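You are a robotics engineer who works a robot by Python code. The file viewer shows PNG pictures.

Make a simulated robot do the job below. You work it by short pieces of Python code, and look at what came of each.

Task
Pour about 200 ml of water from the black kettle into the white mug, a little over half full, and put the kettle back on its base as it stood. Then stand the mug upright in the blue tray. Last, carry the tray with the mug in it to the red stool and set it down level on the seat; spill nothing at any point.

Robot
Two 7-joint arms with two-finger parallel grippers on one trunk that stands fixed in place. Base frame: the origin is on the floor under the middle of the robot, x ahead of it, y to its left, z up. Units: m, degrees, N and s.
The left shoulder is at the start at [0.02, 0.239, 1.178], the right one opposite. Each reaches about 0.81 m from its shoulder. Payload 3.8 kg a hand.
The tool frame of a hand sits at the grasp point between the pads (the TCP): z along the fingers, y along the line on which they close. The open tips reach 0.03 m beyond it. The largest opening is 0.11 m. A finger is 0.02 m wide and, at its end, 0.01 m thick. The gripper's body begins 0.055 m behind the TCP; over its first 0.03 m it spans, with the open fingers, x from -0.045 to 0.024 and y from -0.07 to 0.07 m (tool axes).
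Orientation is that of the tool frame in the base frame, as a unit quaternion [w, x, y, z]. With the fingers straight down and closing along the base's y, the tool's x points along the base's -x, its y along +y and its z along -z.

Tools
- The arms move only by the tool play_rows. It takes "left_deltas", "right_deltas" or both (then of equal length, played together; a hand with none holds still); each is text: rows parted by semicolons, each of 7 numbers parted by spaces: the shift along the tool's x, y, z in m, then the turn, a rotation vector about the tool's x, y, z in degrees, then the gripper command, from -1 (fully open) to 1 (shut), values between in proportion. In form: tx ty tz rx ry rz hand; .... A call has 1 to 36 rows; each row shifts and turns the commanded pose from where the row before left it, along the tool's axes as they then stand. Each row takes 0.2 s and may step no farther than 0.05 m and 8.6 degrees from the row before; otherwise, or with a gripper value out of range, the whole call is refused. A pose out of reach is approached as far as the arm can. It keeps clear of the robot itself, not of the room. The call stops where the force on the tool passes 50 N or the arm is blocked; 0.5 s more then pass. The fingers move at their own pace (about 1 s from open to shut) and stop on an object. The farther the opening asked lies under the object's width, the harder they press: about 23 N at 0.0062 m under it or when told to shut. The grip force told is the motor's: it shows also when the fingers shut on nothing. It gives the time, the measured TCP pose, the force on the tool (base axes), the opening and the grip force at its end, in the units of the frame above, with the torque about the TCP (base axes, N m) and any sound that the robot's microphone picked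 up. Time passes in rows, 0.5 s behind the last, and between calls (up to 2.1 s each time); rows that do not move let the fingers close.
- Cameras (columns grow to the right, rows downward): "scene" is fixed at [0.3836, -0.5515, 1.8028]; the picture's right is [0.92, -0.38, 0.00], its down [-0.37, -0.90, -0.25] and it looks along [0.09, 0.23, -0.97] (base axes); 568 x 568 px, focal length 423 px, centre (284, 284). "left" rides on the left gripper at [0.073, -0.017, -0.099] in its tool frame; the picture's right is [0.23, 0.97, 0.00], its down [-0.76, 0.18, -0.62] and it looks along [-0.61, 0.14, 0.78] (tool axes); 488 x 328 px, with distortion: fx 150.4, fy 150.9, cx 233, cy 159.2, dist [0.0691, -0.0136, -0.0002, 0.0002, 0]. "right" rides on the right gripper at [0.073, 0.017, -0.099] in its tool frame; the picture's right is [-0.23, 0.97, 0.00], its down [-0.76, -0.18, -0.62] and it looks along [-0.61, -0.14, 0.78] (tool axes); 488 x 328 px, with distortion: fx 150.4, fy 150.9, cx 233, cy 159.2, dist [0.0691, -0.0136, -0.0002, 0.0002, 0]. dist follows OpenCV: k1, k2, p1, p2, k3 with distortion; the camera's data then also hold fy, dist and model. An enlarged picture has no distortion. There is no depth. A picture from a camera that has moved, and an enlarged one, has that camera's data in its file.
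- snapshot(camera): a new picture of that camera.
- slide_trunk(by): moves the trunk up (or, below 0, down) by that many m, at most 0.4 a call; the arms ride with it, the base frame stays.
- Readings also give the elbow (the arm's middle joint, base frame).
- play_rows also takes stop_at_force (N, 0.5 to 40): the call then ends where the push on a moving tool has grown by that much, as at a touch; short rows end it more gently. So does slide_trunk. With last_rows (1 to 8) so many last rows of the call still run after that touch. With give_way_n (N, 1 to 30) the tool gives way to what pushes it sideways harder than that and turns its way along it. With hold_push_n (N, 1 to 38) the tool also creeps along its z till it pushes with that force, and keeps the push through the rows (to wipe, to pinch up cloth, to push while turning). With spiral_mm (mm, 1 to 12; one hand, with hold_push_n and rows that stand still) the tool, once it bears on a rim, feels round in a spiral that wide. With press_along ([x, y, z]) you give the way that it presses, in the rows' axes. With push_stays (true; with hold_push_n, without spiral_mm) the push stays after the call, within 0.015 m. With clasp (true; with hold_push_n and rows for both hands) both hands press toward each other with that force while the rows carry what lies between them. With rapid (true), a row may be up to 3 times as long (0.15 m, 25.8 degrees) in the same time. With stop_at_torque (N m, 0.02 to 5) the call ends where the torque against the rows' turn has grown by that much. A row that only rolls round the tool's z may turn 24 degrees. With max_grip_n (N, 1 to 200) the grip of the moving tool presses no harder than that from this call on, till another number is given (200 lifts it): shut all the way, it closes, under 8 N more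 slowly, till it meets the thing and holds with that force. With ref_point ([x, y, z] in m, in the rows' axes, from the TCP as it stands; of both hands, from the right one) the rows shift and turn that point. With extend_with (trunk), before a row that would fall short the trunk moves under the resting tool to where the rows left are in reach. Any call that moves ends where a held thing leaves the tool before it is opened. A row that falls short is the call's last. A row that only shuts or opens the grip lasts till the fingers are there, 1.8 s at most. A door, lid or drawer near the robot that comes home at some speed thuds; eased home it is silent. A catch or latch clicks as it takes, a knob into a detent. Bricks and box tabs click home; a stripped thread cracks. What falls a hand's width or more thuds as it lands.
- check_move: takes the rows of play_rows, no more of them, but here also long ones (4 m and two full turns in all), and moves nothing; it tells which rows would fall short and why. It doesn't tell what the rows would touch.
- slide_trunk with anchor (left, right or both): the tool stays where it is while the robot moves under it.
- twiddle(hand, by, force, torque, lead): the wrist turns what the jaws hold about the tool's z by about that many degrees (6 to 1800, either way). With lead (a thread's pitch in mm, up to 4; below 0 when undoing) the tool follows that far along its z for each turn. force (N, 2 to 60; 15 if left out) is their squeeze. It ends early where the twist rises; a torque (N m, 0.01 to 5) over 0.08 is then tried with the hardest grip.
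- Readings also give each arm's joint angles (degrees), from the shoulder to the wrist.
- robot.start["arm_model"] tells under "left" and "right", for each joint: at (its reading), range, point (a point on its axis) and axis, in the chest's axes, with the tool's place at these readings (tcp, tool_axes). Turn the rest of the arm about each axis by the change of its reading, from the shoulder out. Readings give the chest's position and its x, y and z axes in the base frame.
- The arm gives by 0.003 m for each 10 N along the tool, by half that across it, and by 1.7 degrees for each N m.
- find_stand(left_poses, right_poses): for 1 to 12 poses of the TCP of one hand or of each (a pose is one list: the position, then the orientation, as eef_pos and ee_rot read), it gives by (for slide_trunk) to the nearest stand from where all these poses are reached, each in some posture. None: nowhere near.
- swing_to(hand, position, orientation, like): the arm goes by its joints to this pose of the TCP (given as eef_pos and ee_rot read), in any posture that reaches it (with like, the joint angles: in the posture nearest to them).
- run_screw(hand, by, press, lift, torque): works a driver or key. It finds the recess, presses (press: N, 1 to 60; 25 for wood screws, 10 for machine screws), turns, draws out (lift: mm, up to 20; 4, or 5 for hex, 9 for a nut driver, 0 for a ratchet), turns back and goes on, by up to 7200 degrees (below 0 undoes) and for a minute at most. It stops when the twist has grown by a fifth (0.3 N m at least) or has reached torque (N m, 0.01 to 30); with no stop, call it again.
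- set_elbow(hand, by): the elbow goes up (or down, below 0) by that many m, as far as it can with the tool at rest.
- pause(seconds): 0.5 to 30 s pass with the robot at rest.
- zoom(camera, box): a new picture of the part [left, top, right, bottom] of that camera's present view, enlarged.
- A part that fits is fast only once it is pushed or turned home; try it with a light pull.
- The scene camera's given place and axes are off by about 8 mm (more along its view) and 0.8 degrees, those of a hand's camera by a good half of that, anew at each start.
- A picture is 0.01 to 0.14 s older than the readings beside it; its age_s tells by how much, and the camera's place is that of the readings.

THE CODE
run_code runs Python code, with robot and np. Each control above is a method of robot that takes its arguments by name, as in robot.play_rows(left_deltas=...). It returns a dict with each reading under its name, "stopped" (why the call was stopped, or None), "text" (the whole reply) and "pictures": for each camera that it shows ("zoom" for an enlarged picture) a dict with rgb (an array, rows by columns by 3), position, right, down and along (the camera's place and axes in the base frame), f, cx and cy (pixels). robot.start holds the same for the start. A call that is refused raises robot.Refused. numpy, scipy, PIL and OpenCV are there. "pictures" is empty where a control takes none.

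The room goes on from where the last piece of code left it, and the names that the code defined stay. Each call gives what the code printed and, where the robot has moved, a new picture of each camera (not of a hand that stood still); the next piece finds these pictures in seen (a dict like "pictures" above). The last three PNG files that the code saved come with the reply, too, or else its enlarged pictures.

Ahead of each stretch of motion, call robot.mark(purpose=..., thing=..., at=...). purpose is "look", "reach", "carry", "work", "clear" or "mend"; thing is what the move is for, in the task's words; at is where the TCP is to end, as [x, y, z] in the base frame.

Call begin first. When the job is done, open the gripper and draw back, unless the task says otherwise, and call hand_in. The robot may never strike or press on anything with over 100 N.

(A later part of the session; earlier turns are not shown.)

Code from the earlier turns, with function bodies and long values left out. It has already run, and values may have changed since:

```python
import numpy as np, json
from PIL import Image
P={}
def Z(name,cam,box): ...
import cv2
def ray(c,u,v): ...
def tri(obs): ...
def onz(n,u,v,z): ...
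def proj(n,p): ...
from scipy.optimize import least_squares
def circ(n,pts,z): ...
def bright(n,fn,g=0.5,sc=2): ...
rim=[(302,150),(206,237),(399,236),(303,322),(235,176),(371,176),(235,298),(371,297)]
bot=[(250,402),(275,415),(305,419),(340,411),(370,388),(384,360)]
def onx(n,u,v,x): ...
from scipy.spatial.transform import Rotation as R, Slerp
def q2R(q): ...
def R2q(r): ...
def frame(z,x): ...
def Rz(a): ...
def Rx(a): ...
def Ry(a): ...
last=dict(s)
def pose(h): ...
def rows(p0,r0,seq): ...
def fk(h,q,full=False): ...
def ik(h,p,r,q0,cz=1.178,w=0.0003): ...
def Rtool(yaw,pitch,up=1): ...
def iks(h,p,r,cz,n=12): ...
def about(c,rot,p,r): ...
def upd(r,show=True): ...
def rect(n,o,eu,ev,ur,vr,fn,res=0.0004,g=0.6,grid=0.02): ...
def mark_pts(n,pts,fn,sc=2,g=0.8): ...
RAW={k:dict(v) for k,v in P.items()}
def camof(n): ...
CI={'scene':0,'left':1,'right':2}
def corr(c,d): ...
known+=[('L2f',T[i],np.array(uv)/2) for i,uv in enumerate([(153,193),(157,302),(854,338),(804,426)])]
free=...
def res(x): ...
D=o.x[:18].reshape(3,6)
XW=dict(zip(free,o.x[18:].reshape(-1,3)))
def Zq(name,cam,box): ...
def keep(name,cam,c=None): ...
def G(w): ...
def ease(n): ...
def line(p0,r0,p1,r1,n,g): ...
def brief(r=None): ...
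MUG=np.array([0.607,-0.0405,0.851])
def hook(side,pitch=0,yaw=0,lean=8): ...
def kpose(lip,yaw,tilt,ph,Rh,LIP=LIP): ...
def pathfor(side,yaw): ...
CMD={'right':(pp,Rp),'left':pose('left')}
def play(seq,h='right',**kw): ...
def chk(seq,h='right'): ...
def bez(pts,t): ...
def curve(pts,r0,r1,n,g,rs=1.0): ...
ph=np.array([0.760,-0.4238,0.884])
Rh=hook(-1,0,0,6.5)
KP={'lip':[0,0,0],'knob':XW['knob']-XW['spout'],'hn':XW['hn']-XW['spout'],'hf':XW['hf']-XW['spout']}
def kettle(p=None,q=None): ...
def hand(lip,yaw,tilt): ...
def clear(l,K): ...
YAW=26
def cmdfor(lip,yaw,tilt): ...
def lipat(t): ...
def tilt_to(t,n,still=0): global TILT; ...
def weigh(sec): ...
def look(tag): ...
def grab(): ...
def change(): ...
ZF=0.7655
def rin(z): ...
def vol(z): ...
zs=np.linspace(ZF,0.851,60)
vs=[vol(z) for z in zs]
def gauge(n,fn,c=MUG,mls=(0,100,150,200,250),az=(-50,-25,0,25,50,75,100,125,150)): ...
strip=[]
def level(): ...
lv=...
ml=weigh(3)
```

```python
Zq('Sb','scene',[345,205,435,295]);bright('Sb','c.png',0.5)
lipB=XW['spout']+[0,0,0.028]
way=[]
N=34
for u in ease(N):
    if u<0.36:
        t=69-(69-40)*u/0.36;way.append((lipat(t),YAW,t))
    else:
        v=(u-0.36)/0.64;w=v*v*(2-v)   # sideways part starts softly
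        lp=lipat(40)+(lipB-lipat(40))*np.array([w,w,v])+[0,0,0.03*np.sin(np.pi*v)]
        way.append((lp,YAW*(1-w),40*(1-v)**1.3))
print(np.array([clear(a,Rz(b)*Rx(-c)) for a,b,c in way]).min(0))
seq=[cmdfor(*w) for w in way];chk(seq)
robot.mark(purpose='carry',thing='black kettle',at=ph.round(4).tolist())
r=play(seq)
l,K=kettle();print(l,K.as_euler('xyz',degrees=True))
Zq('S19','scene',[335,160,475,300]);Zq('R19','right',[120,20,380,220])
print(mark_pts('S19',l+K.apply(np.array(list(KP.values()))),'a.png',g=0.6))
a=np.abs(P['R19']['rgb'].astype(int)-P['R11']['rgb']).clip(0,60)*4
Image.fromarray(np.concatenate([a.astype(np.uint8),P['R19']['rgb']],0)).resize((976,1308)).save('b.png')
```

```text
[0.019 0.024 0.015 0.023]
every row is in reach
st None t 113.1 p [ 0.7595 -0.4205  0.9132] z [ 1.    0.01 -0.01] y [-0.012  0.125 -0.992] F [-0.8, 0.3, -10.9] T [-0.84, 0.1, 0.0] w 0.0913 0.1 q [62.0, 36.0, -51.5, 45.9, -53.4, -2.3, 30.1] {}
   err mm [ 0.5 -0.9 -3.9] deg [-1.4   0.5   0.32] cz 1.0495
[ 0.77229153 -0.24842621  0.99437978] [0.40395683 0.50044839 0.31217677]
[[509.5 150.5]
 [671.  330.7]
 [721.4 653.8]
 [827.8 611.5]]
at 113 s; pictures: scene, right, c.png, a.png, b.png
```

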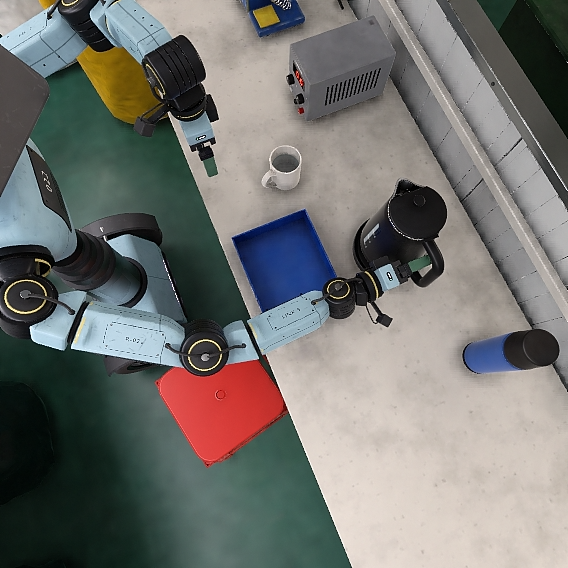

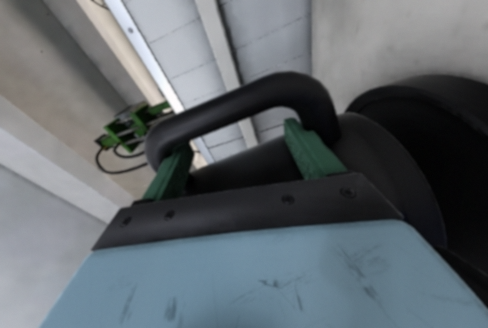

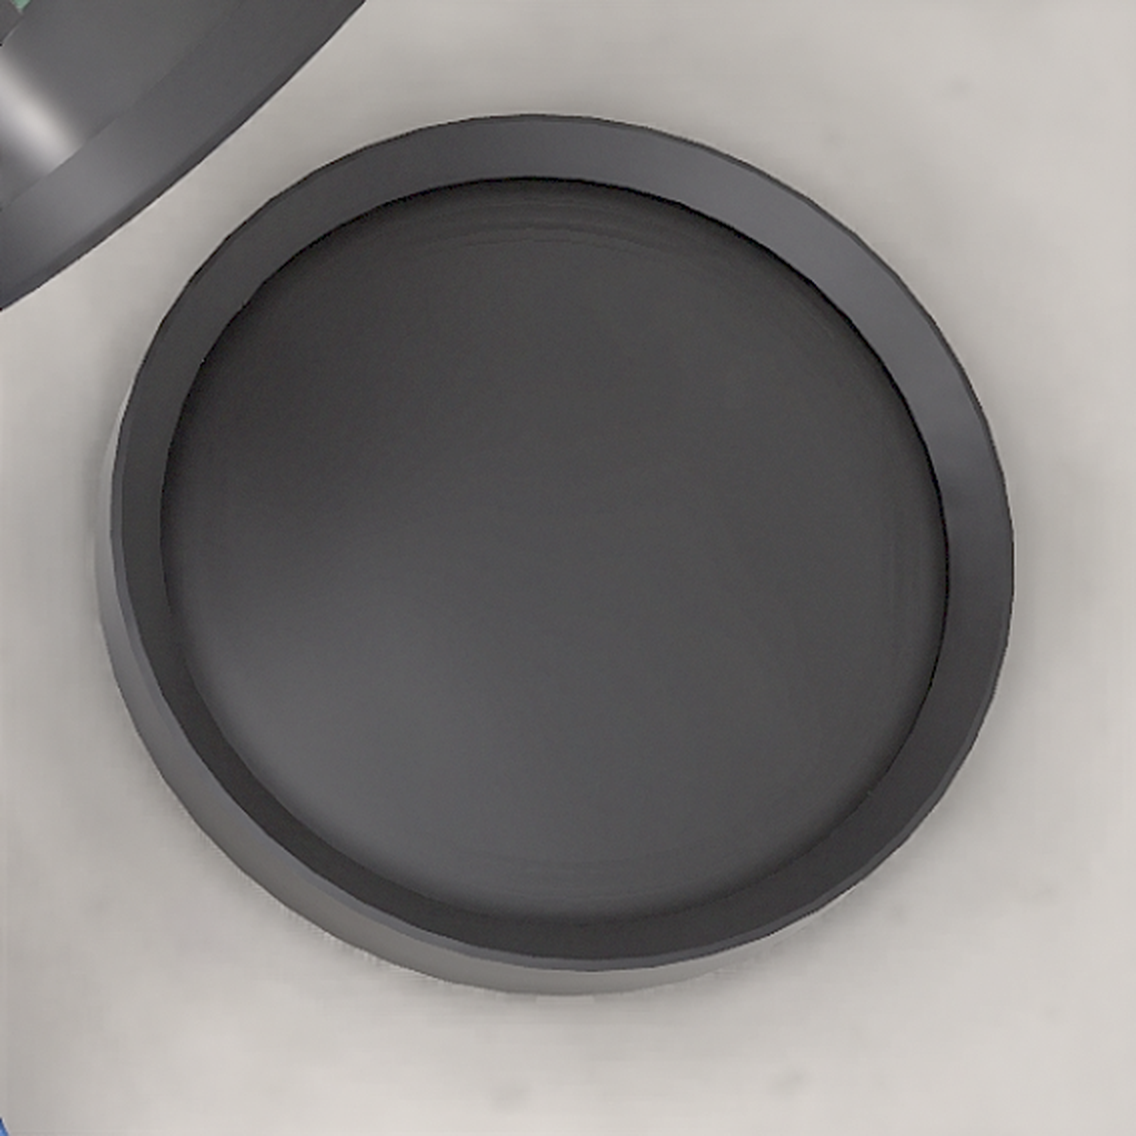

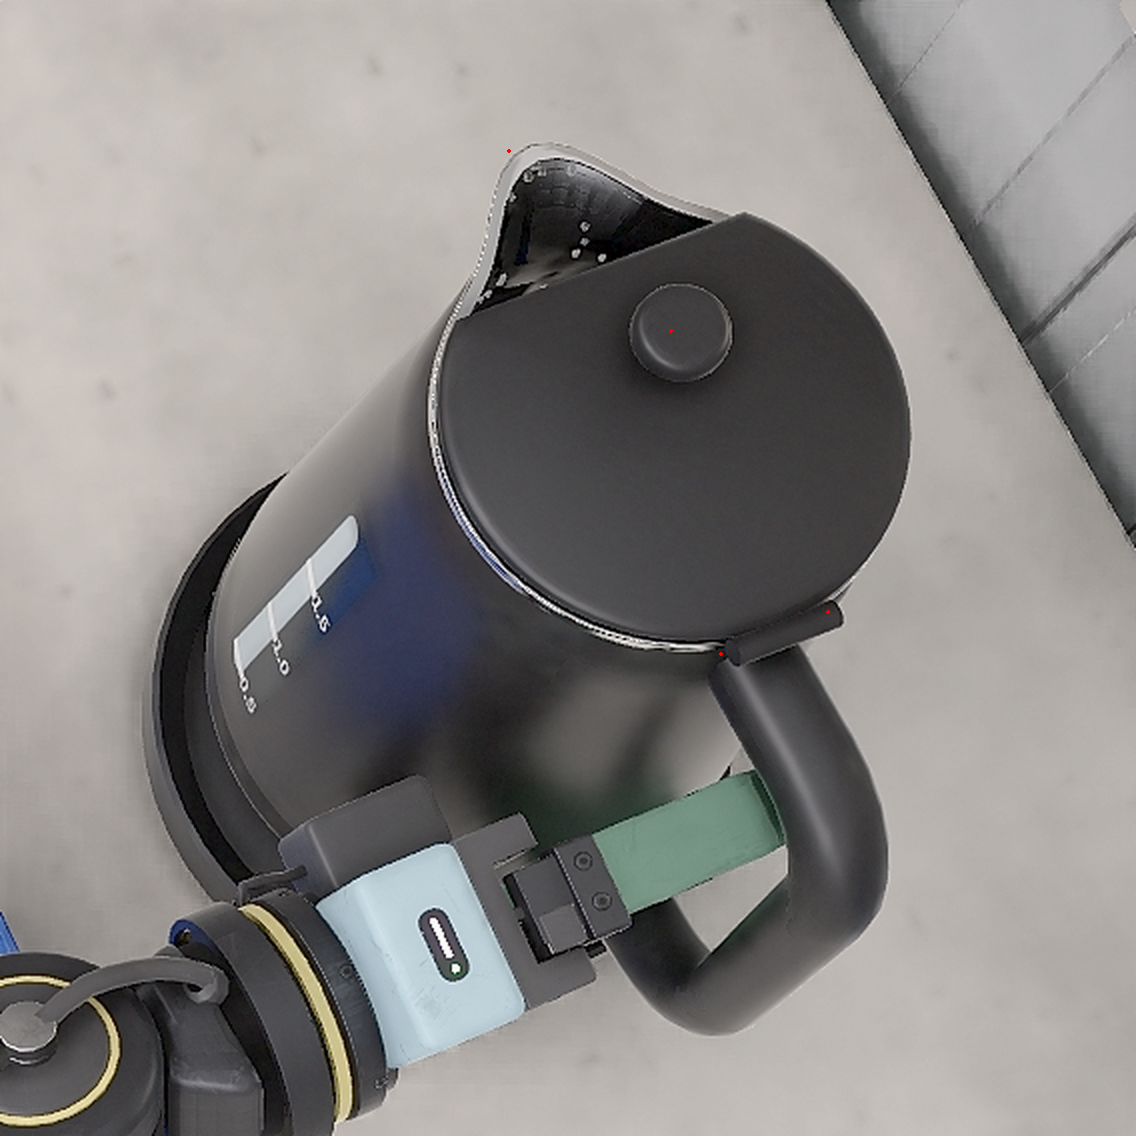

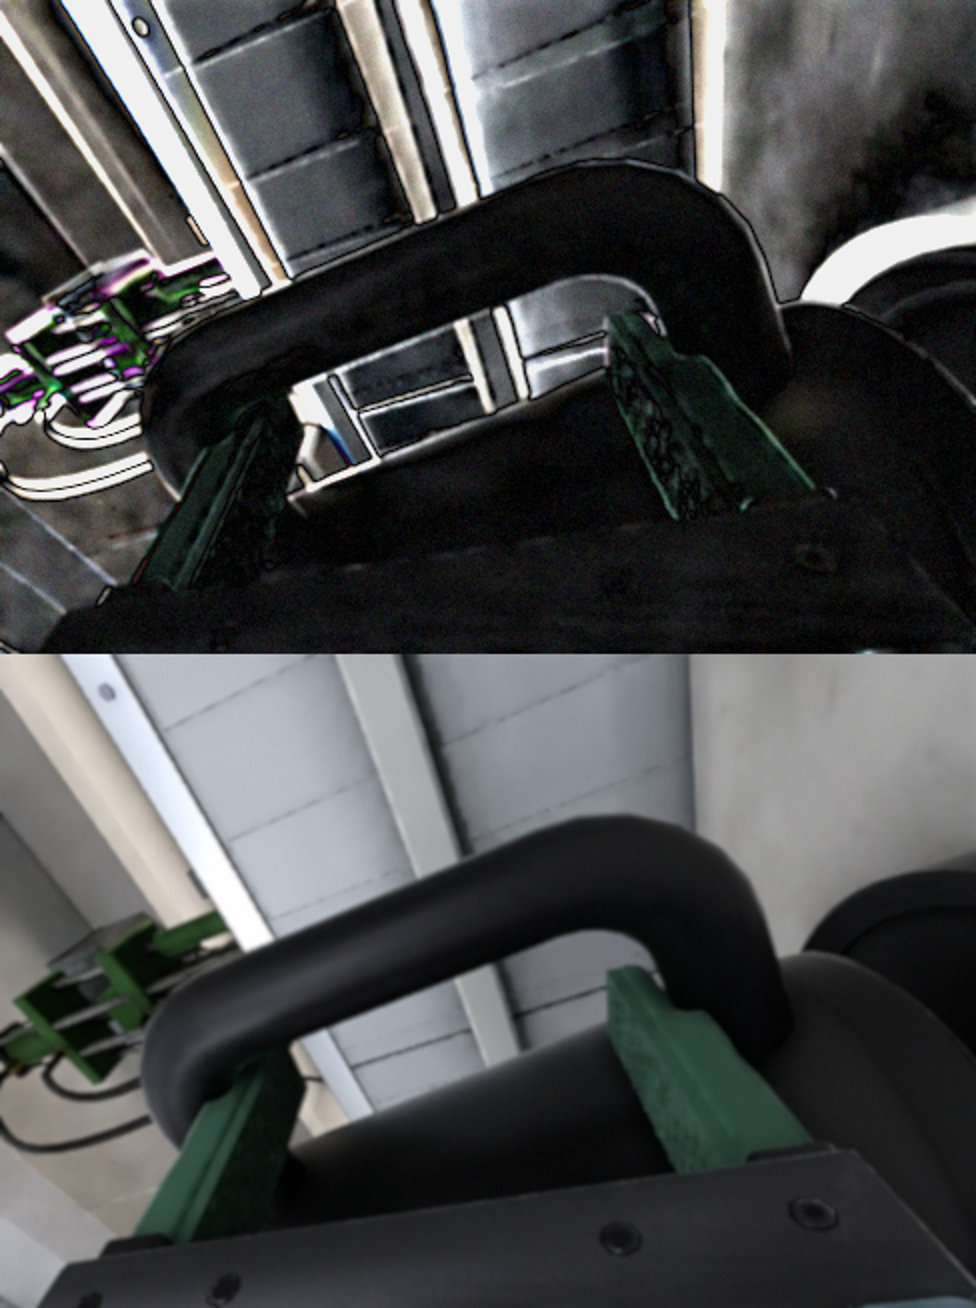

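```python
dz=0.030
for nm,a,b,z in [('lip',(524,132),(531,147),0.9656),('knob',(681,321),(684,328),0.997),('hn',(740,658),(735,651),0.972),('hf',(848,614),(837,611),0.972),('g0',(230,647),(234,641),0.815),('g1',(347,522),(353,518),0.905)]:
    print(nm,((onz('S19',b[0]/2,b[1]/2,z+dz)-onz('k',a[0]/2,a[1]/2,z))*1000).round(1))
```

```text
lip [ 3.6 -1.  30. ]
knob [ 3.2 -1.6 30. ]
hn [ 2.2 -0.8 30. ]
hf [ 1.5 -1.2 30. ]
g0 [ 1.4  1.6 30. ]
g1 [ 2.6  0.9 30. ]
at 113 s; pictures: none, as the robot has not moved
```

```python
pm,qm=pose('right');pc,qc=CMD['right']
cb=np.array([0.771,-0.330,0.805]);dR=R.from_rotvec([-0.8,-0.35,0.5],degrees=True)
pf,qf=about(cb,dR,pm,qm);pf=pf+[-0.0015,-0.0018,-0.030]
pa,qa=about(cb,dR,pc,qc);pa=pa+[-0.0015,-0.0018,-0.030]
print(pf,(qf*Rh.inv()).as_rotvec(degrees=True))
sl=Slerp([0,1],R.concatenate([qc,qa]));s2=Slerp([0,1],R.concatenate([qa,qf]))
seq=[]
for u in [0.04,0.14,0.3,0.48,0.66,0.81,0.92,1.0]:
    v=min(1,u*2.2);seq.append((pc+(pa-pc)*[v,v,u],sl(v),-1))
for u in [0.45,0.8,1.0]: seq.append((pa+(pf-pa)*u,s2(u),-1))
r=play(seq+[seq[-1]]*2)
```

```text
[ 0.758119   -0.42088078  0.88438385] [-0.14091585  0.25645424  1.04810615]
st None t 118.1 p [ 0.7573 -0.4206  0.8852] z [1.    0.015 0.004] y [ 0.002  0.109 -0.994] F [-0.3, 1.0, -4.8] T [-0.07, -0.37, -0.05] w 0.0915 0.1 q [54.3, 27.9, -26.0, 41.7, -62.4, 6.1, 15.6] {'left_mean force': [-0.2, -0.06, 0.1], 'right_mean force': [1.16, -0.47, -4.98]}
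   err mm [-0.8  0.3  0.8] deg [-0.11 -0.48 -0.2 ] cz 1.0508
at 118 s; pictures: scene, right
```

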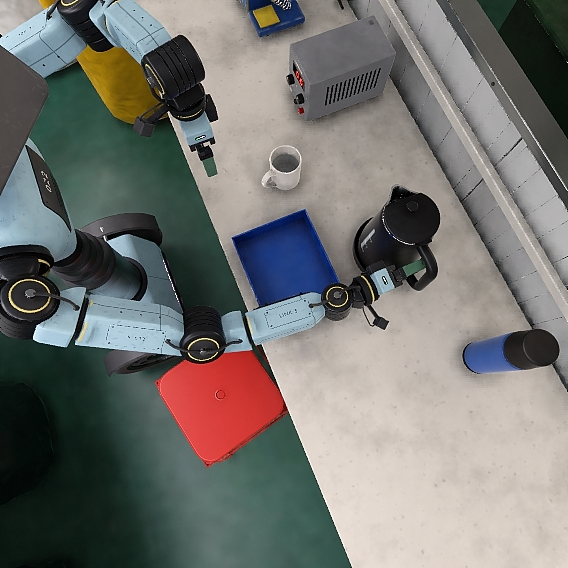

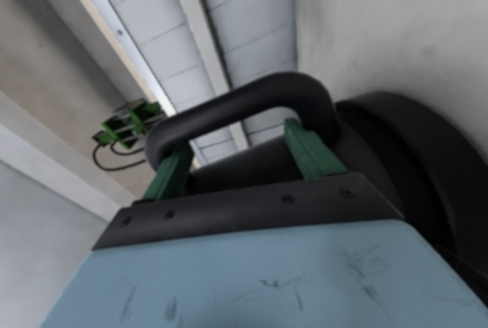

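```python
p1=pf+[0,-0.001,-0.0015]
robot.mark(purpose='clear',thing='black kettle',at=[0.68,-0.43,0.9])
r=play([(pf+[0,0,-0.001],qf,-1),(pf+[0,0,-0.0015],qf,G(0.07)),(p1,qf,G(0.07))])
print(last['right_elbow'])
Zq('S20','scene',[335,170,465,300]);Zq('m2','scene',[235,120,330,215])
a=np.abs(P['S20']['rgb'].astype(int)-P['k']['rgb']).clip(0,60)*4
Image.fromarray(np.concatenate([a.astype(np.uint8),P['S20']['rgb']],1)).save('a.png');gauge('m2','b.png')
```

```text
st None t 119.5 p [ 0.7568 -0.4212  0.8813] z [ 1.     0.015 -0.004] y [-0.006  0.113 -0.994] F [0.7, 0.1, 0.8] T [-0.02, 0.02, 0.01] w 0.0703 0.0 q [54.6, 27.5, -25.5, 40.6, -62.2, 6.8, 15.1] {}
   err mm [-1.3  0.7 -1.6] deg [ 0.12 -0.02 -0.17] cz 1.0508
[0.27, -0.3773, 0.9027]
at 120 s; pictures: scene, right, a.png, b.png
```

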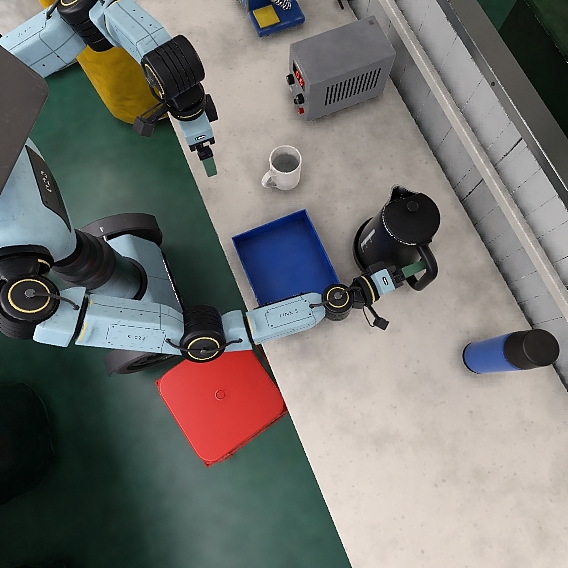

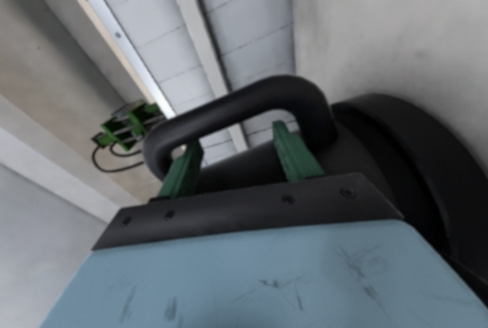

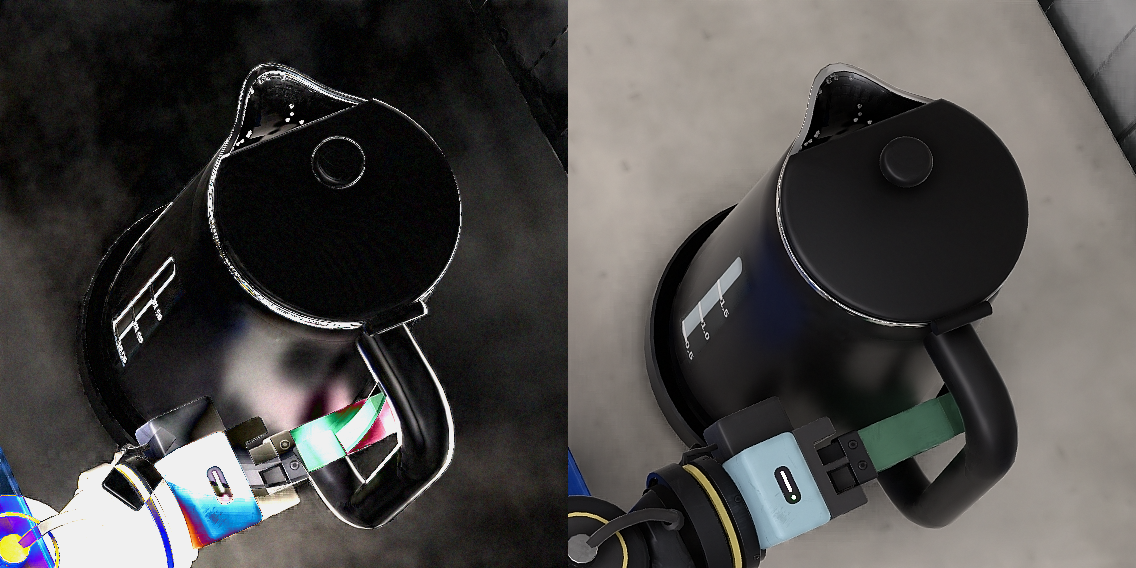

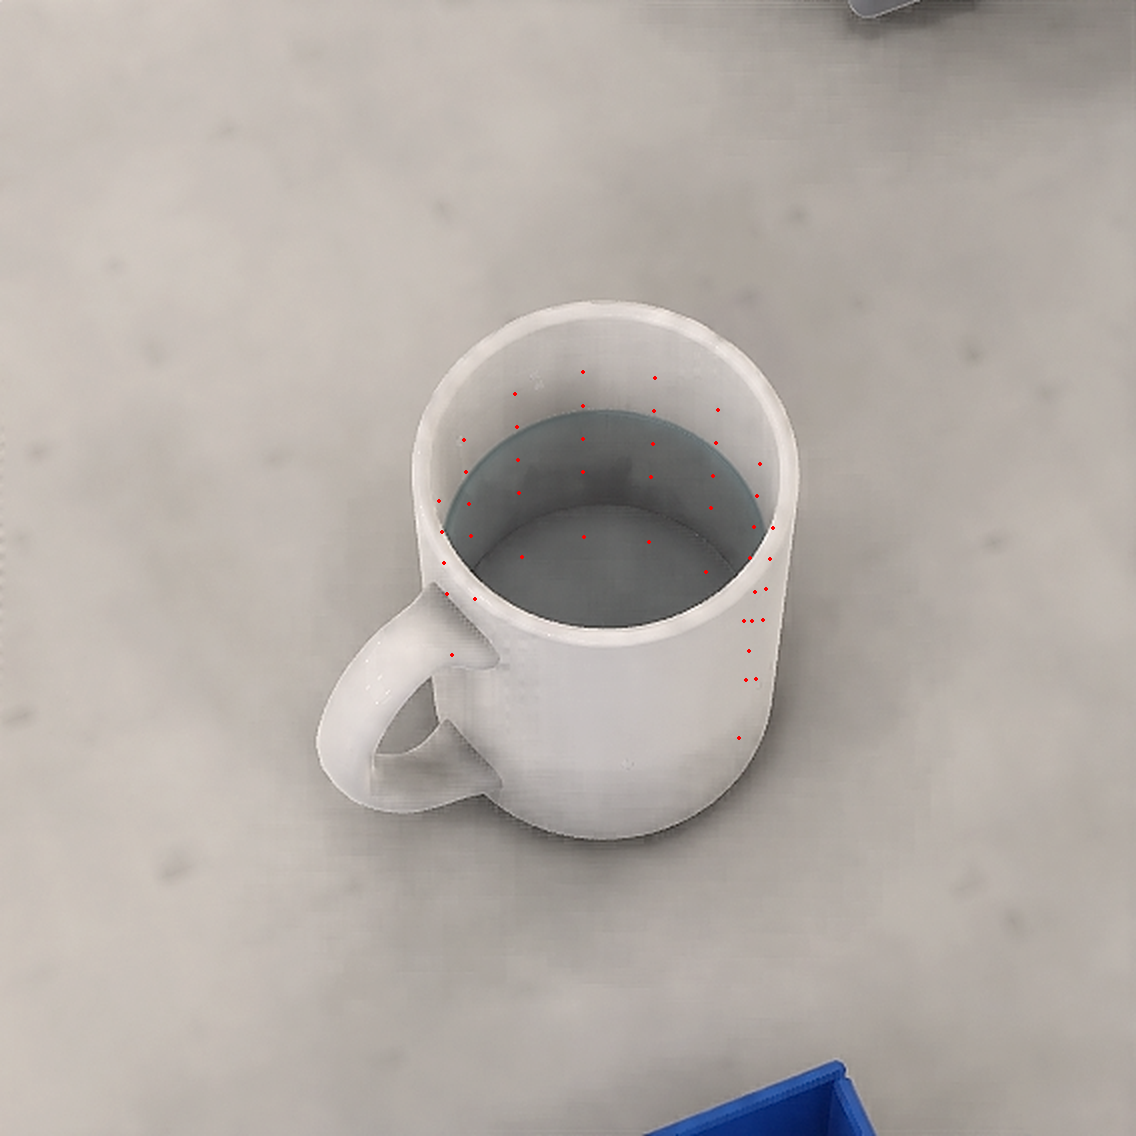

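```python
ht=tri([('m',166,372),('L2m',228,62)]);print(ht,np.degrees(np.arctan2(*(ht[0]-MUG)[1::-1])))
ht=tri([('m',232,312),('L2m',234,139)]);print(ht,np.degrees(np.arctan2(*(ht[0]-MUG)[1::-1])))
Rm=Rtool(6,62,-1);pm=np.array([MUG[0],MUG[1],0.836])-Rm.apply([0,0,0.010])
MT=np.array([0.412+0.057,-0.246,0.0])
Rm2=Rz(-78)*Rm;pm2=np.array([MT[0],MT[1],0.840])-Rm2.apply([0,0,0.010])
CMD['left']=pose('left');print(CMD['left'][0])
sl_=curve([CMD['left'][0],pm-Rm.apply([0,0,0.17]),pm-Rm.apply([0,0,0.08]),pm],CMD['left'][1],Rm,22,-1,1.3)
chk(sl_+[(pm+[0,0,0.065],Rm,1),(pm2+[0,0,0.06],Rm2,1),(pm2,Rm2,1)],'left')
al=np.radians(22);Rt=frame([0,np.sin(al),-np.cos(al)],[0,-1,0])
pt=np.array([0.412,-0.298,0.797])
pw_=np.array([0.425,-0.40,0.90])
p0,r0=CMD['right'];sl=Slerp([0,1],R.concatenate([r0,Rt]))
sr=[]
for u in ease(22):
    v=np.clip((u-0.14)/0.86,0,1)
    sr.append((bez([p0,p0+[-0.15,0,0],[0.53,-0.43,0.93],pw_],u),sl(v),G(0.07) if u<0.2 else G(0.022)))
ST=np.array([0.216,-0.4945,0.52])
ps2=ST+Rz(12).apply([-0.0995,-0.006,0.039])
chk(sr+[(pt,Rt,0),(pt+[0,0,0.03],Rt,0),(np.r_[ps2[:2],0.827],Rz(12)*Rt,0),(ps2,Rz(12)*Rt,0)])
q=last['right_joint angles']
for p,r,g in sr[1::2]+[(pt,Rt,0),(np.r_[ps2[:2],0.827],Rz(12)*Rt,0),(ps2,Rz(12)*Rt,0)]:
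    q,e,a=ik('right',p,r,q,1.05);print(p.round(3),q,e,a,(fk('right',q,True)[2][3]+[0,0,1.05]).round(3))
q=last['left_joint angles']
for p,r,g in sl_[3::6]+[(pm2+[0,0,0.06],Rm2,1),(pm2,Rm2,1)]:
    q,e,a=ik('left',p,r,q,1.05);print(p.round(3),q,e,a,(fk('left',q,True)[2][3]+[0,0,1.05]).round(3))
```

```text
(array([ 0.5358, -0.0618,  0.8216]), [0.0001, 0.0001]) -163.3450623272326
(array([ 0.57  , -0.0521,  0.8322]), [0.0, 0.0]) -162.593086966902
[ 0.4178 -0.0531  1.0681]
left hand would fall short: row 24, 25 (row 24: joint 7 at its end (1 is at the shoulder); short by 0.02 m and 6.0 degrees; another posture of the arm reaches the last pose; with extend_with the robot looks for a place from which the rows are in reach)
every row is in reach
[ 0.749 -0.422  0.883] [ 53.6  31.8 -33.3  45.8 -59.8   3.   20.8] 0.0 0.0 [ 0.262 -0.395  0.902]
[ 0.724 -0.422  0.884] [ 52.6  41.3 -47.2  58.  -47.6  -5.9  22.9] 0.0 0.0 [ 0.236 -0.435  0.91 ]
[ 0.686 -0.422  0.886] [ 55.9  53.1 -62.4  72.5 -30.  -14.   19.5] 0.0 0.0 [ 0.205 -0.481  0.941]
[ 0.643 -0.423  0.892] [ 78.4  64.7 -93.   85.5   4.7 -15.8   4.7] 0.0 0.0 [ 0.181 -0.518  1.015]
[ 0.597 -0.423  0.899] [  96.6   70.7 -108.7   93.3   59.1  -19.8  -40.1] 0.0 0.0 [ 0.153 -0.534  1.056]
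[ 0.553 -0.421  0.906] [ 100.2   74.6 -105.2   96.1   87.8  -37.2  -64.5] 0.0 0.0 [ 0.133 -0.542  1.062]
[ 0.513 -0.418  0.91 ] [ 103.3   75.6 -103.6   95.8   99.8  -54.3  -71. ] 0.0 0.0 [ 0.127 -0.544  1.068]
[ 0.477 -0.412  0.909] [ 105.1   75.2 -103.3   94.6  106.9  -67.6  -72.7] 0.0 0.0 [ 0.128 -0.543  1.072]
[ 0.45  -0.406  0.906] [ 105.6   74.5 -103.8   93.8  111.5  -76.5  -72.7] 0.0 0.0 [ 0.131 -0.542  1.074]
[ 0.431 -0.402  0.902] [ 105.5   74.1 -104.3   93.6  114.2  -81.4  -72.4] 0.0 0.0 [ 0.134 -0.541  1.074]
[ 0.425 -0.4    0.9  ] [ 105.4   74.  -104.5   93.6  115.1  -83.   -72.2] 0.0 0.0 [ 0.134 -0.541  1.074]
[ 0.412 -0.298  0.797] [  94.5   67.4 -109.4  106.1  106.7  -62.1  -58.4] 0.0 0.0 [ 0.17  -0.526  1.052]
[ 0.12  -0.521  0.827] [  87.8  126.9  -97.9  117.4  107.1  -89.2 -113.1] 0.0 0.0 [-0.15  -0.514  1.053]
[ 0.12  -0.521  0.559] [  53.7   88.3 -124.7   88.4  135.4  -31.7 -142.8] 0.0 0.0 [ 0.037 -0.56   1.016]
[ 0.442 -0.052  1.051] [ 106.3    0.2  -77.1   70.9  -81.2  106.5 -105.9] 0.0 0.0 [0.328 0.211 1.147]
[ 0.523 -0.048  0.972] [ 100.7    0.3  -86.3   67.9  -96.4   92.7 -109.6] 0.0 0.0 [0.337 0.211 1.112]
[ 0.582 -0.043  0.882] [  93.2   -0.8  -95.3   64.6 -111.8   78.2 -105.3] 0.0 0.0 [0.342 0.205 1.065]
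[ 0.602 -0.041  0.845] [  89.4   -3.2  -96.9   57.  -113.3   73.5 -108.6] 0.0 0.0 [0.34  0.192 1.043]
[ 0.468 -0.242  0.909] [  94.9  -14.6  -92.2   62.   -90.1   60.2 -171. ] 0.0078 4.0 [0.324 0.129 1.075]
[ 0.468 -0.242  0.849] [  91.4  -15.3  -99.5   61.2  -90.    53.1 -171. ] 0.0071 3.7 [0.323 0.126 1.053]
at 120 s; pictures: scene
```

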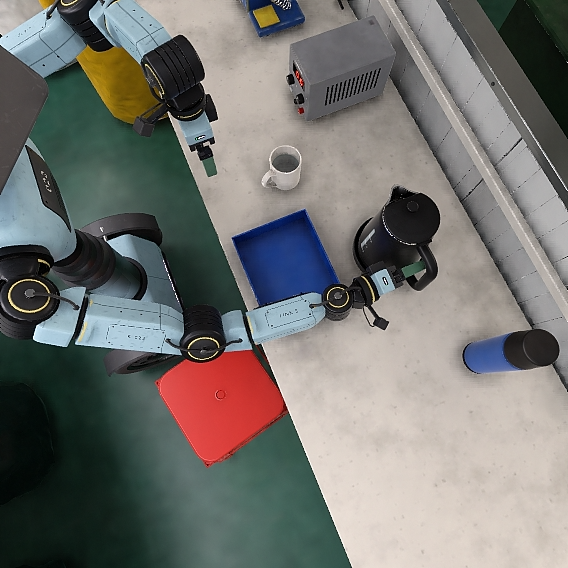

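```python
Rm=Rtool(28,62,-1);pm=np.array([MUG[0],MUG[1],0.836])-Rm.apply([0,0,0.010])
Rm2=Rz(-82)*Rm;pm2=np.array([MT[0],MT[1],0.840])-Rm2.apply([0,0,0.010])
sl_=curve([CMD['left'][0],pm-Rm.apply([0,0,0.17]),pm-Rm.apply([0,0,0.08]),pm],CMD['left'][1],Rm,24,-1,1.3)
pw_=pt-Rt.apply([0,0,0.125])
sr=[]
for u in ease(24):
    v=np.clip((u-0.14)/0.86,0,1)
    sr.append((bez([p0,p0+[-0.15,-0.003,0],[0.53,-0.41,0.96],pw_],u),sl(v),G(0.07) if u<0.2 else G(0.022)))
chk(sl_+[(pm+[0,0,0.065],Rm,1),(pm2+[0,0,0.06],Rm2,1),(pm2,Rm2,1)],'left')
def briefL(r=None):
    r=r or last;p,q=pose('left')
    print('L st',r.get('stopped'),'t',r['clock'],'p',p,'F',r['left_wrist_force'],r.get('left_mean force'),'T',r['left_ft_torque'],'w',r['left_width'],r['left_grip_force'],'q',r['left_joint angles'],'err',((p-CMD['left'][0])*1000).round(1),(q*CMD['left'][1].inv()).as_rotvec(degrees=True).round(2))
def play2(sl_,sr,**kw):
    r=upd(robot.play_rows(left_deltas=rows(*CMD['left'],sl_),right_deltas=rows(*CMD['right'],sr),**kw),False)
    for h,sq in(('left',sl_),('right',sr)): CMD[h]=(np.array(sq[-1][0],float),sq[-1][1]) if r['stopped'] is None else pose(h)
    brief(r);briefL(r);return r
tx=robot.check_move(left_deltas=rows(*CMD['left'],sl_),right_deltas=rows(*CMD['right'],sr))['text'];print(tx)
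assert 'every row' in tx
robot.mark(purpose='reach',thing='white mug',at=pm.round(4).tolist())
r=play2(sl_,sr);print(last['right_elbow'],last['chest position'])
Zq('S21','scene',[220,110,350,240]);Zq('L21','left',[140,70,330,210]);Zq('S21k','scene',[335,170,465,300])
```

```text
every row is in reach
every row is in reach
st None t 124.8 p [ 0.4137 -0.3446  0.9114] z [-0.003  0.375 -0.927] y [-1.    -0.001  0.003] F [-0.5, 0.6, 0.8] T [-0.01, 0.01, -0.01] w 0.0214 0.1 q [122.2, 70.4, -122.9, 102.8, 119.5, -75.6, -64.3] {}
L st None t 124.8 p [ 0.6035 -0.0435  0.8446] F [0.2, -0.8, 0.3] None T [-0.02, 0.02, 0.01] w 0.1098 0.2 q [92.7, -13.7, -107.3, 41.5, -103.1, 77.3, -92.8] err [ 0.6 -0.8 -0.2] [-0.22  0.02  0.11]
[0.1408, -0.5317, 1.1055] [0.0007, -0.0011, 1.0494]
at 125 s; pictures: scene, right, left, 172_zoom.png, 173_zoom.png, 174_zoom.png
```

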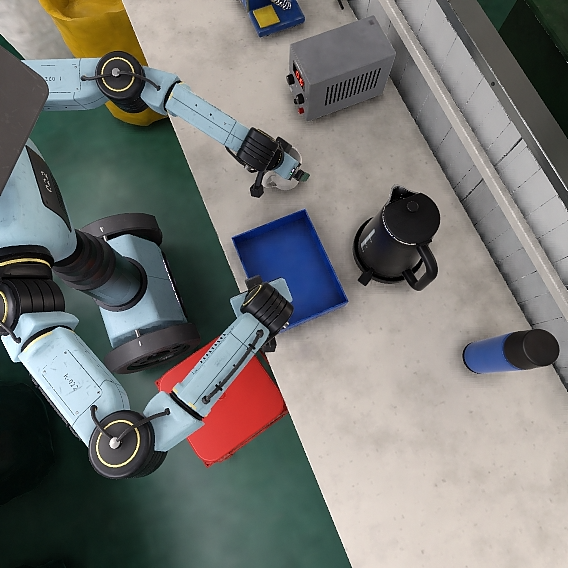

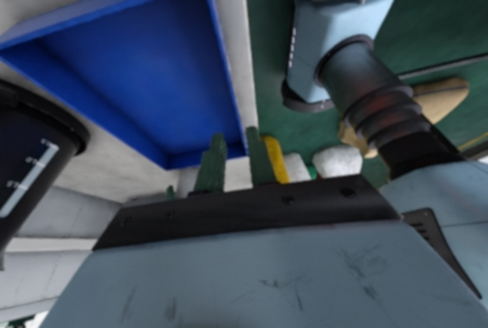

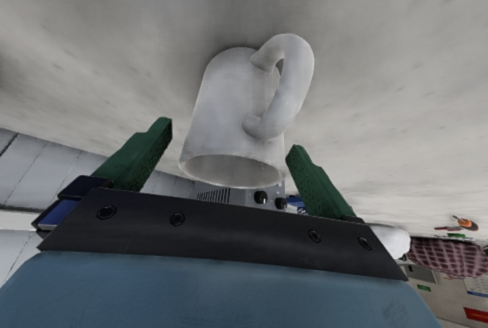

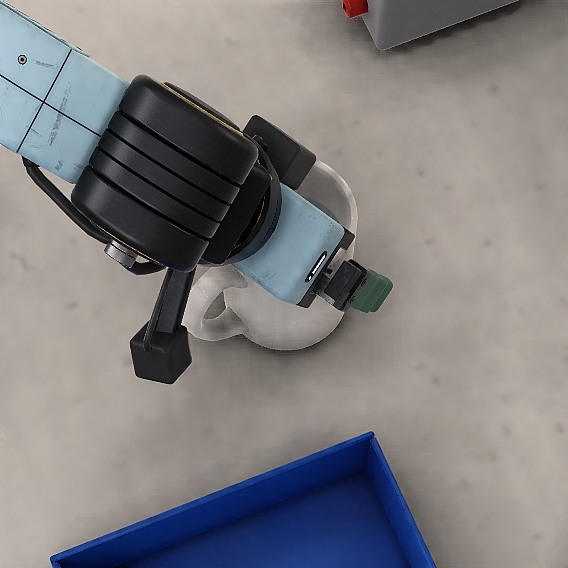

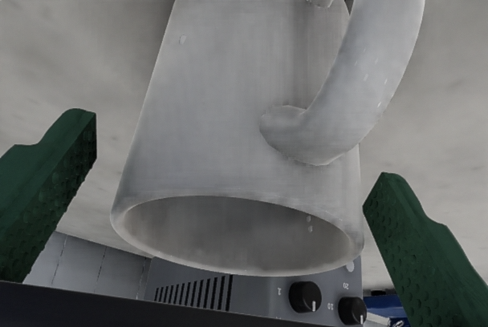

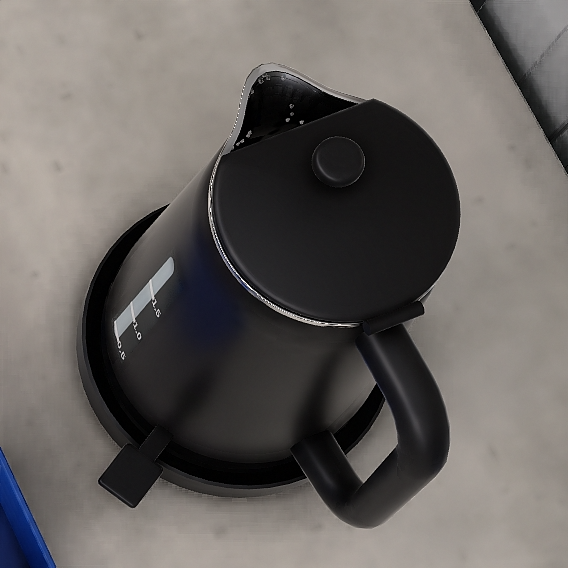

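```python
an=np.radians(np.arange(0,360,15))
ring=lambda c,r,z: np.stack([c[0]+r*np.cos(an),c[1]+r*np.sin(an),z+0*an],1)
Zq('L22','left',[110,20,370,210]);Zq('R22','right',[0,0,300,200])
mark_pts('L22',np.r_[ring(MUG,0.04,0.851),ring(MUG,0.0376,0.759)],'a.png')
def trayp(z,x0=0.4118,x1=0.611,y0=-0.4215,y1=-0.163):
    t=np.linspace(0,1,9)[:,None];c=np.array([[x0,y0,z],[x0,y1,z],[x1,y1,z],[x1,y0,z],[x0,y0,z]])
    return np.concatenate([c[i]+(c[i+1]-c[i])*t for i in range(4)])
mark_pts('R22',np.r_[trayp(0.802),trayp(0.762)],'b.png');
```

```text
at 125 s; pictures: a.png, b.png
```

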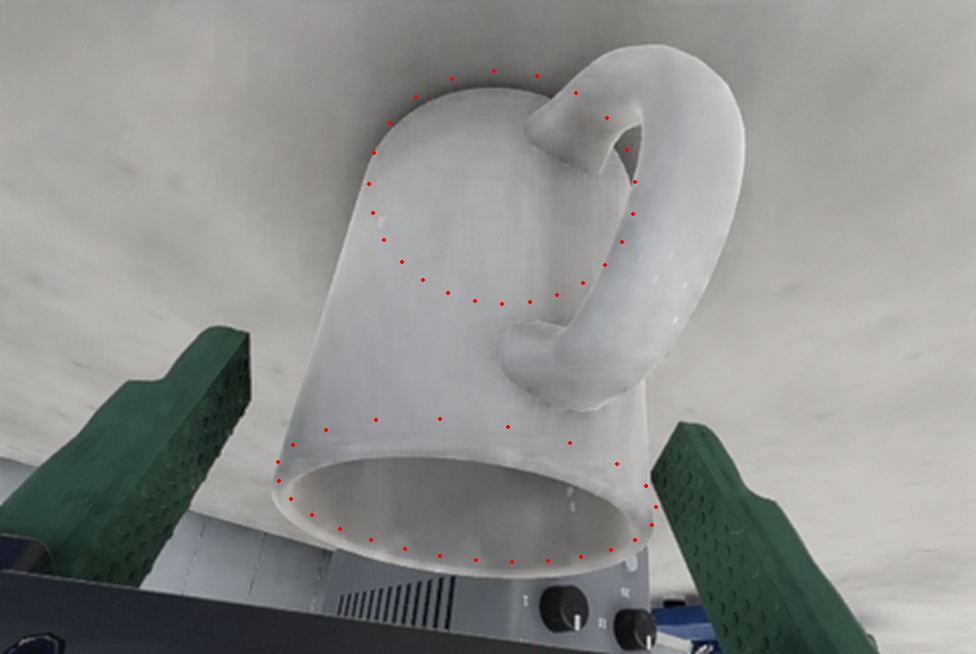

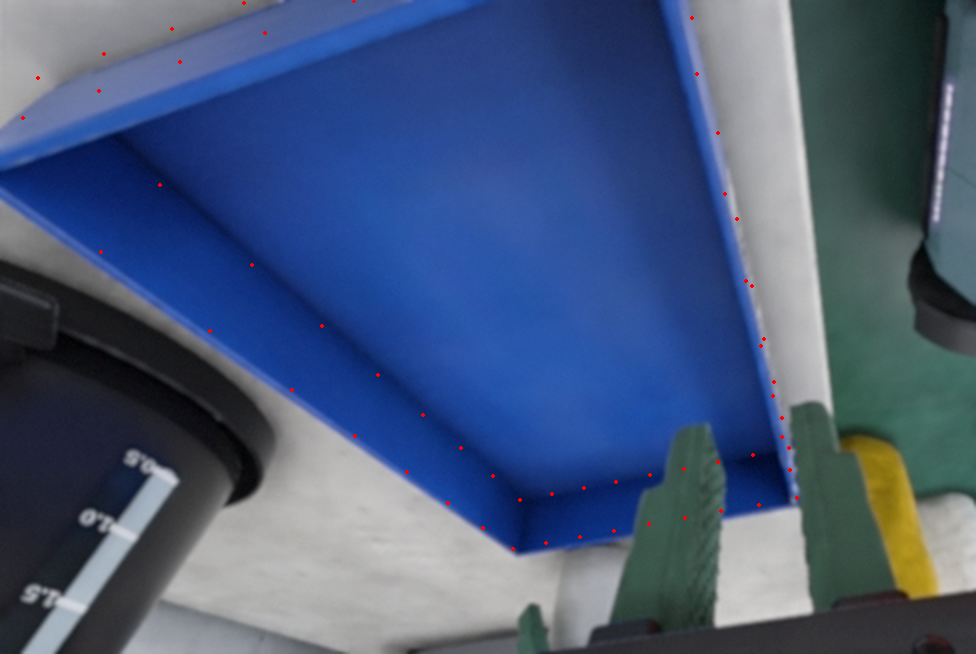

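```python
free['tFL'].append(('R22',517/2,554/2));free['tNL'].append(('R22',793/2,503/2))
free['fFL']=[('R22',522/2,498/2),('S21',366,476),('Lt',300,231)]
free['fFR']=[('R22',122/2,133/2),('t',483,403),('Lt',135,196)]
free.pop('mug',None)
names=list(free)
rimobs=[('m',*uv) for uv in rim]+[('L22',u/2,v/2) for u,v in[(273,490),(300,527),(380,560),(450,573),(520,577),(600,568),(640,551),(652,530),(400,442),(500,451)]]+[('L2m',u/2,v/2) for u,v in[(319,445),(647,450),(483,576),(480,327),(365,535),(600,543)]]
botobs=[('m',*uv) for uv in bot]+[('L22',u/2,v/2) for u,v in[(385,137),(420,105),(460,91),(500,87),(540,94)]]
lineobs=[('R22',u/2,v/2,'tNR','tFR') for u,v in[(20,157),(200,95),(400,20)]]+[('R22',u/2,v/2,'tNR','tNL') for u,v in[(676,10),(720,190),(765,380)]]+[('R22',u/2,v/2,'tFR','tFL') for u,v in[(20,203),(250,365)]]
def res2(x):
    D=x[:18].reshape(3,6);mg=x[18:24];X=dict(zip(names,x[24:].reshape(-1,3)));out=[]
    out+=list(D[0,:3]/[0.005,0.005,0.008])+list(D[0,3:]/np.radians(0.5))
    for i in(1,2): out+=list(D[i,:3]/0.003)+list(D[i,3:]/np.radians(0.3))
    cc={}
    def cam(n):
        if n not in cc: cc[n]=corr(RAW[n],D[CI[camof(n)]])
        return cc[n]
    def sg(n,Xw):
        dist=np.linalg.norm(Xw-cam(n)['position']);return cam(n)['f']*(0.0007/dist if camof(n)=='scene' else np.hypot(0.004,0.0007/dist))
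    for n,Xw,uv in known: out+=list((proj(cam(n),Xw)[0]-uv)/sg(n,Xw)/1.5)
    for k in names:
        for n,u,v in free[k]: out+=list((proj(cam(n),X[k])[0]-[u,v])/sg(n,X[k]))
    a=np.radians(np.arange(0,361,3))
    for obs,r_,z_ in((rimobs,mg[3],mg[2]),(botobs,mg[5],mg[4])):
        ringp=np.stack([mg[0]+r_*np.cos(a),mg[1]+r_*np.sin(a),z_+0*a],1);pc_={}
        for n,u,v in obs:
            if n not in pc_: pc_[n]=proj(cam(n),ringp)
            w=pc_[n];i=np.linalg.norm((w[1:]+w[:-1])/2-[u,v],axis=1).argmin();d=w[i+1]-w[i];d/=np.linalg.norm(d)
            out.append((d[0]*(v-w[i,1])-d[1]*(u-w[i,0]))/sg(n,ringp[0])/1.5)
    for n,u,v,a_,b_ in lineobs:
        o_,d_=ray(cam(n),u,v);nn=np.cross(X[a_]-o_,X[b_]-o_);out.append(nn@d_/np.linalg.norm(nn)/0.007)
    out+=[(X[k][2]-X['tNL'][2])/0.0005 for k in('tNR','tFL','tFR')]+[(X['hn'][2]-X['hf'][2])/0.0005,(X['fFL'][2]-X['fFR'][2])/0.0005]
    out+=list((X['fFL']-X['tFL']-[-0.002,-0.002,0])[:2]/0.001)+list((X['fFR']-X['tFR']-[-0.002,0.002,0])[:2]/0.001)
    return np.array(out)
x0=np.r_[D.ravel(),[0.607,-0.04,0.853,0.04,0.762,0.0376],np.array([tri(free[k])[0] for k in names]).ravel()]
o=least_squares(res2,x0,loss='soft_l1',x_scale=0.001)
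D=o.x[:18].reshape(3,6);print((D[:,:3]*1000).round(1),np.degrees(D[:,3:]).round(2),np.abs(o.fun).max(),o.cost);print('mug',o.x[18:24].round(4))
X2=dict(zip(names,o.x[24:].reshape(-1,3)))
for k,v in X2.items(): print(k,v.round(4))
for k in RAW: P[k]=corr(RAW[k],D[CI[camof(k)]])
mg=o.x[18:24]
```

```text
[[ 7.   1.5  7.3]
 [-0.6 -4.5  6.8]
 [-3.9  0.3 -4.1]] [[-0.13 -0.05  0.47]
 [-0.31  0.13  0.06]
 [ 0.23  0.22 -0.06]] 8.543584902472148 52.09527608964889
mug [ 0.6081 -0.0401  0.855   0.0398  0.7641  0.0375]
tNL [ 0.4123 -0.1604  0.8044]
tNR [ 0.4115 -0.4199  0.8043]
tFL [ 0.6104 -0.162   0.8045]
tFR [ 0.6101 -0.4185  0.8045]
stool [ 0.2135 -0.4894  0.5204]
switch [ 0.6749 -0.3844  0.7962]
hn [ 0.7564 -0.3932  0.9748]
hf [ 0.7855 -0.3937  0.975 ]
knob [ 0.7717 -0.3195  1.0002]
spout [ 0.7724 -0.2497  0.9691]
fFL [ 0.607  -0.1669  0.7591]
fFR [ 0.6071 -0.408   0.7591]
at 125 s; pictures: none, as the robot has not moved
```

```python
def playL(seq,**kw):
    r=upd(robot.play_rows(left_deltas=rows(*CMD['left'],seq),**kw),False)
    CMD['left']=(np.array(seq[-1][0],float),seq[-1][1]) if r['stopped'] is None else pose('left');briefL(r);return r
def sm(x): x=np.clip(x,0,1);return 0.5-0.5*np.cos(np.pi*x)
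r=playL([(pm,Rm,1)])
assert 0.07<r['left_width']<0.086
MT=np.array([0.470,-0.245,0.0]);pm2=np.array([MT[0],MT[1],0.836])-Rm2.apply([0,0,0.010])
seq=[];N=26
for i in range(1,N+1):
    t=i/N;h=sm((t-0.10)/0.72);z=0.066*sm(t/0.32)-0.054*sm((t-0.70)/0.30)
    seq.append((pm+(pm2-pm)*h+[0,0,z],Rz(-82*h)*Rm,1))
tx=robot.check_move(left_deltas=rows(*CMD['left'],seq))['text'];print(tx);assert 'every row' in tx
robot.mark(purpose='carry',thing='white mug',at=(pm2+[0,0,0.004]).round(4).tolist())
r=playL(seq+[seq[-1]]*3)
Zq('S23','scene',[215,195,365,345]);Zq('L23','left',[110,20,370,210]);Zq('R23','right',[100,50,320,200])
```

```text
L st None t 125.6 p [ 0.6036 -0.0438  0.8447] F [0.2, 0.2, -0.2] [0.5, -0.19, 0.08] T [-0.02, 0.0, 0.02] w 0.0796 23.0 q [92.6, -13.8, -107.3, 41.2, -103.1, 77.3, -93.0] err [ 0.7 -1.1 -0.1] [-0.11  0.04  0.14]
every row is in reach
L st None t 131.5 p [ 0.4684 -0.2413  0.8572] F [1.1, 0.4, -4.5] [-0.35, -0.25, -4.93] T [-0.03, -0.02, 0.0] w 0.0796 23.0 q [91.3, -18.2, -97.3, 58.3, -96.7, 58.7, -153.9] err [ 1.2 -0.1  0.4] [0.3  0.18 0.09]
at 132 s; pictures: scene, left, 181_zoom.png, 182_zoom.png, 183_zoom.png
```

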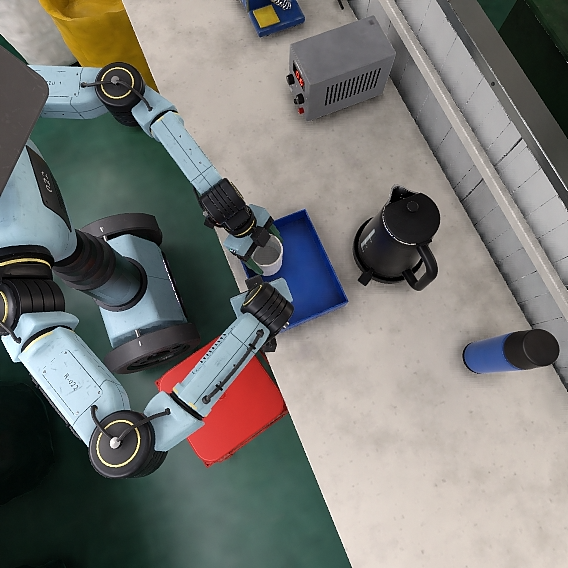

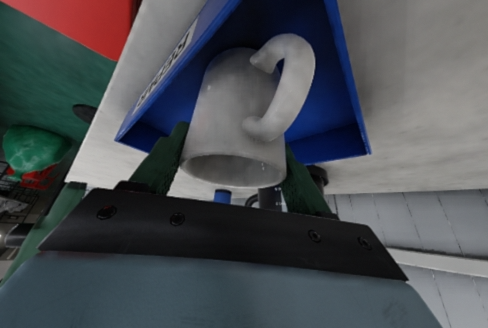

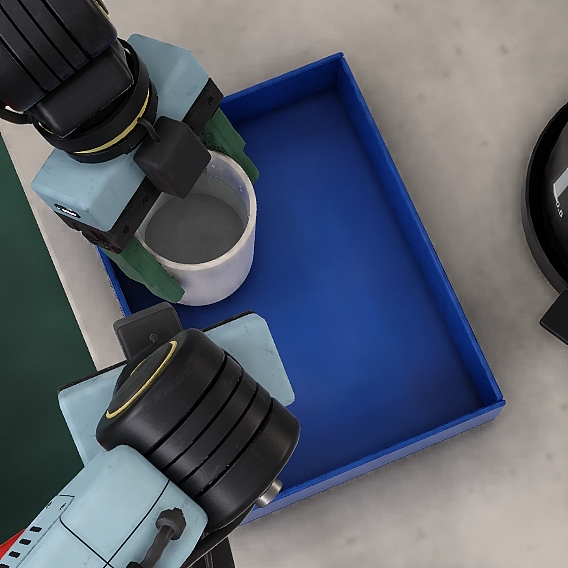

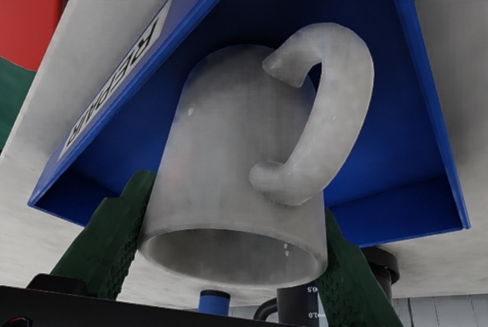

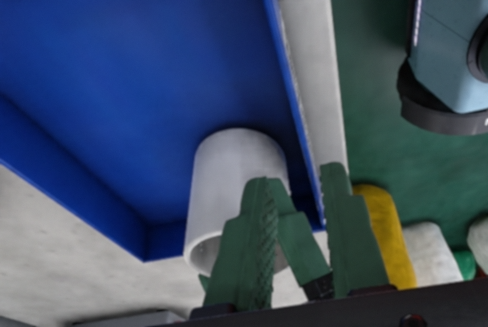

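```python
p0,r0=CMD['left']
r=playL([(p0+[0,0,-0.0015*i],r0,1) for i in range(1,10)],stop_at_force=3.5)
print(r['text'][-300:])
```

```text
L st stopped in row 8 (left hand): the force on the tool changed by as much as was asked; the commanded pose now lies on the row's line, as far along as the tool got t 133.7 p [ 0.468  -0.2425  0.8486] F [-0.6, 1.0, -1.6] None T [0.01, 0.01, 0.0] w 0.0796 22.9 q [90.6, -18.3, -97.9, 58.2, -97.2, 58.0, -153.6] err [0. 0. 0.] [0. 0. 0.]
down, up): [-0.146, 0.424]
chest position: [0.0008, -0.0011, 1.0494]
chest axes: [[1.0, 0.0, -0.0001], [0.0, 1.0, 0.0], [0.0001, 0.0, 1.0]]
stopped in row 8 (left hand): the force on the tool changed by as much as was asked; the commanded pose now lies on the row's line, as far along as the tool got
at 134 s; pictures: scene, left
```

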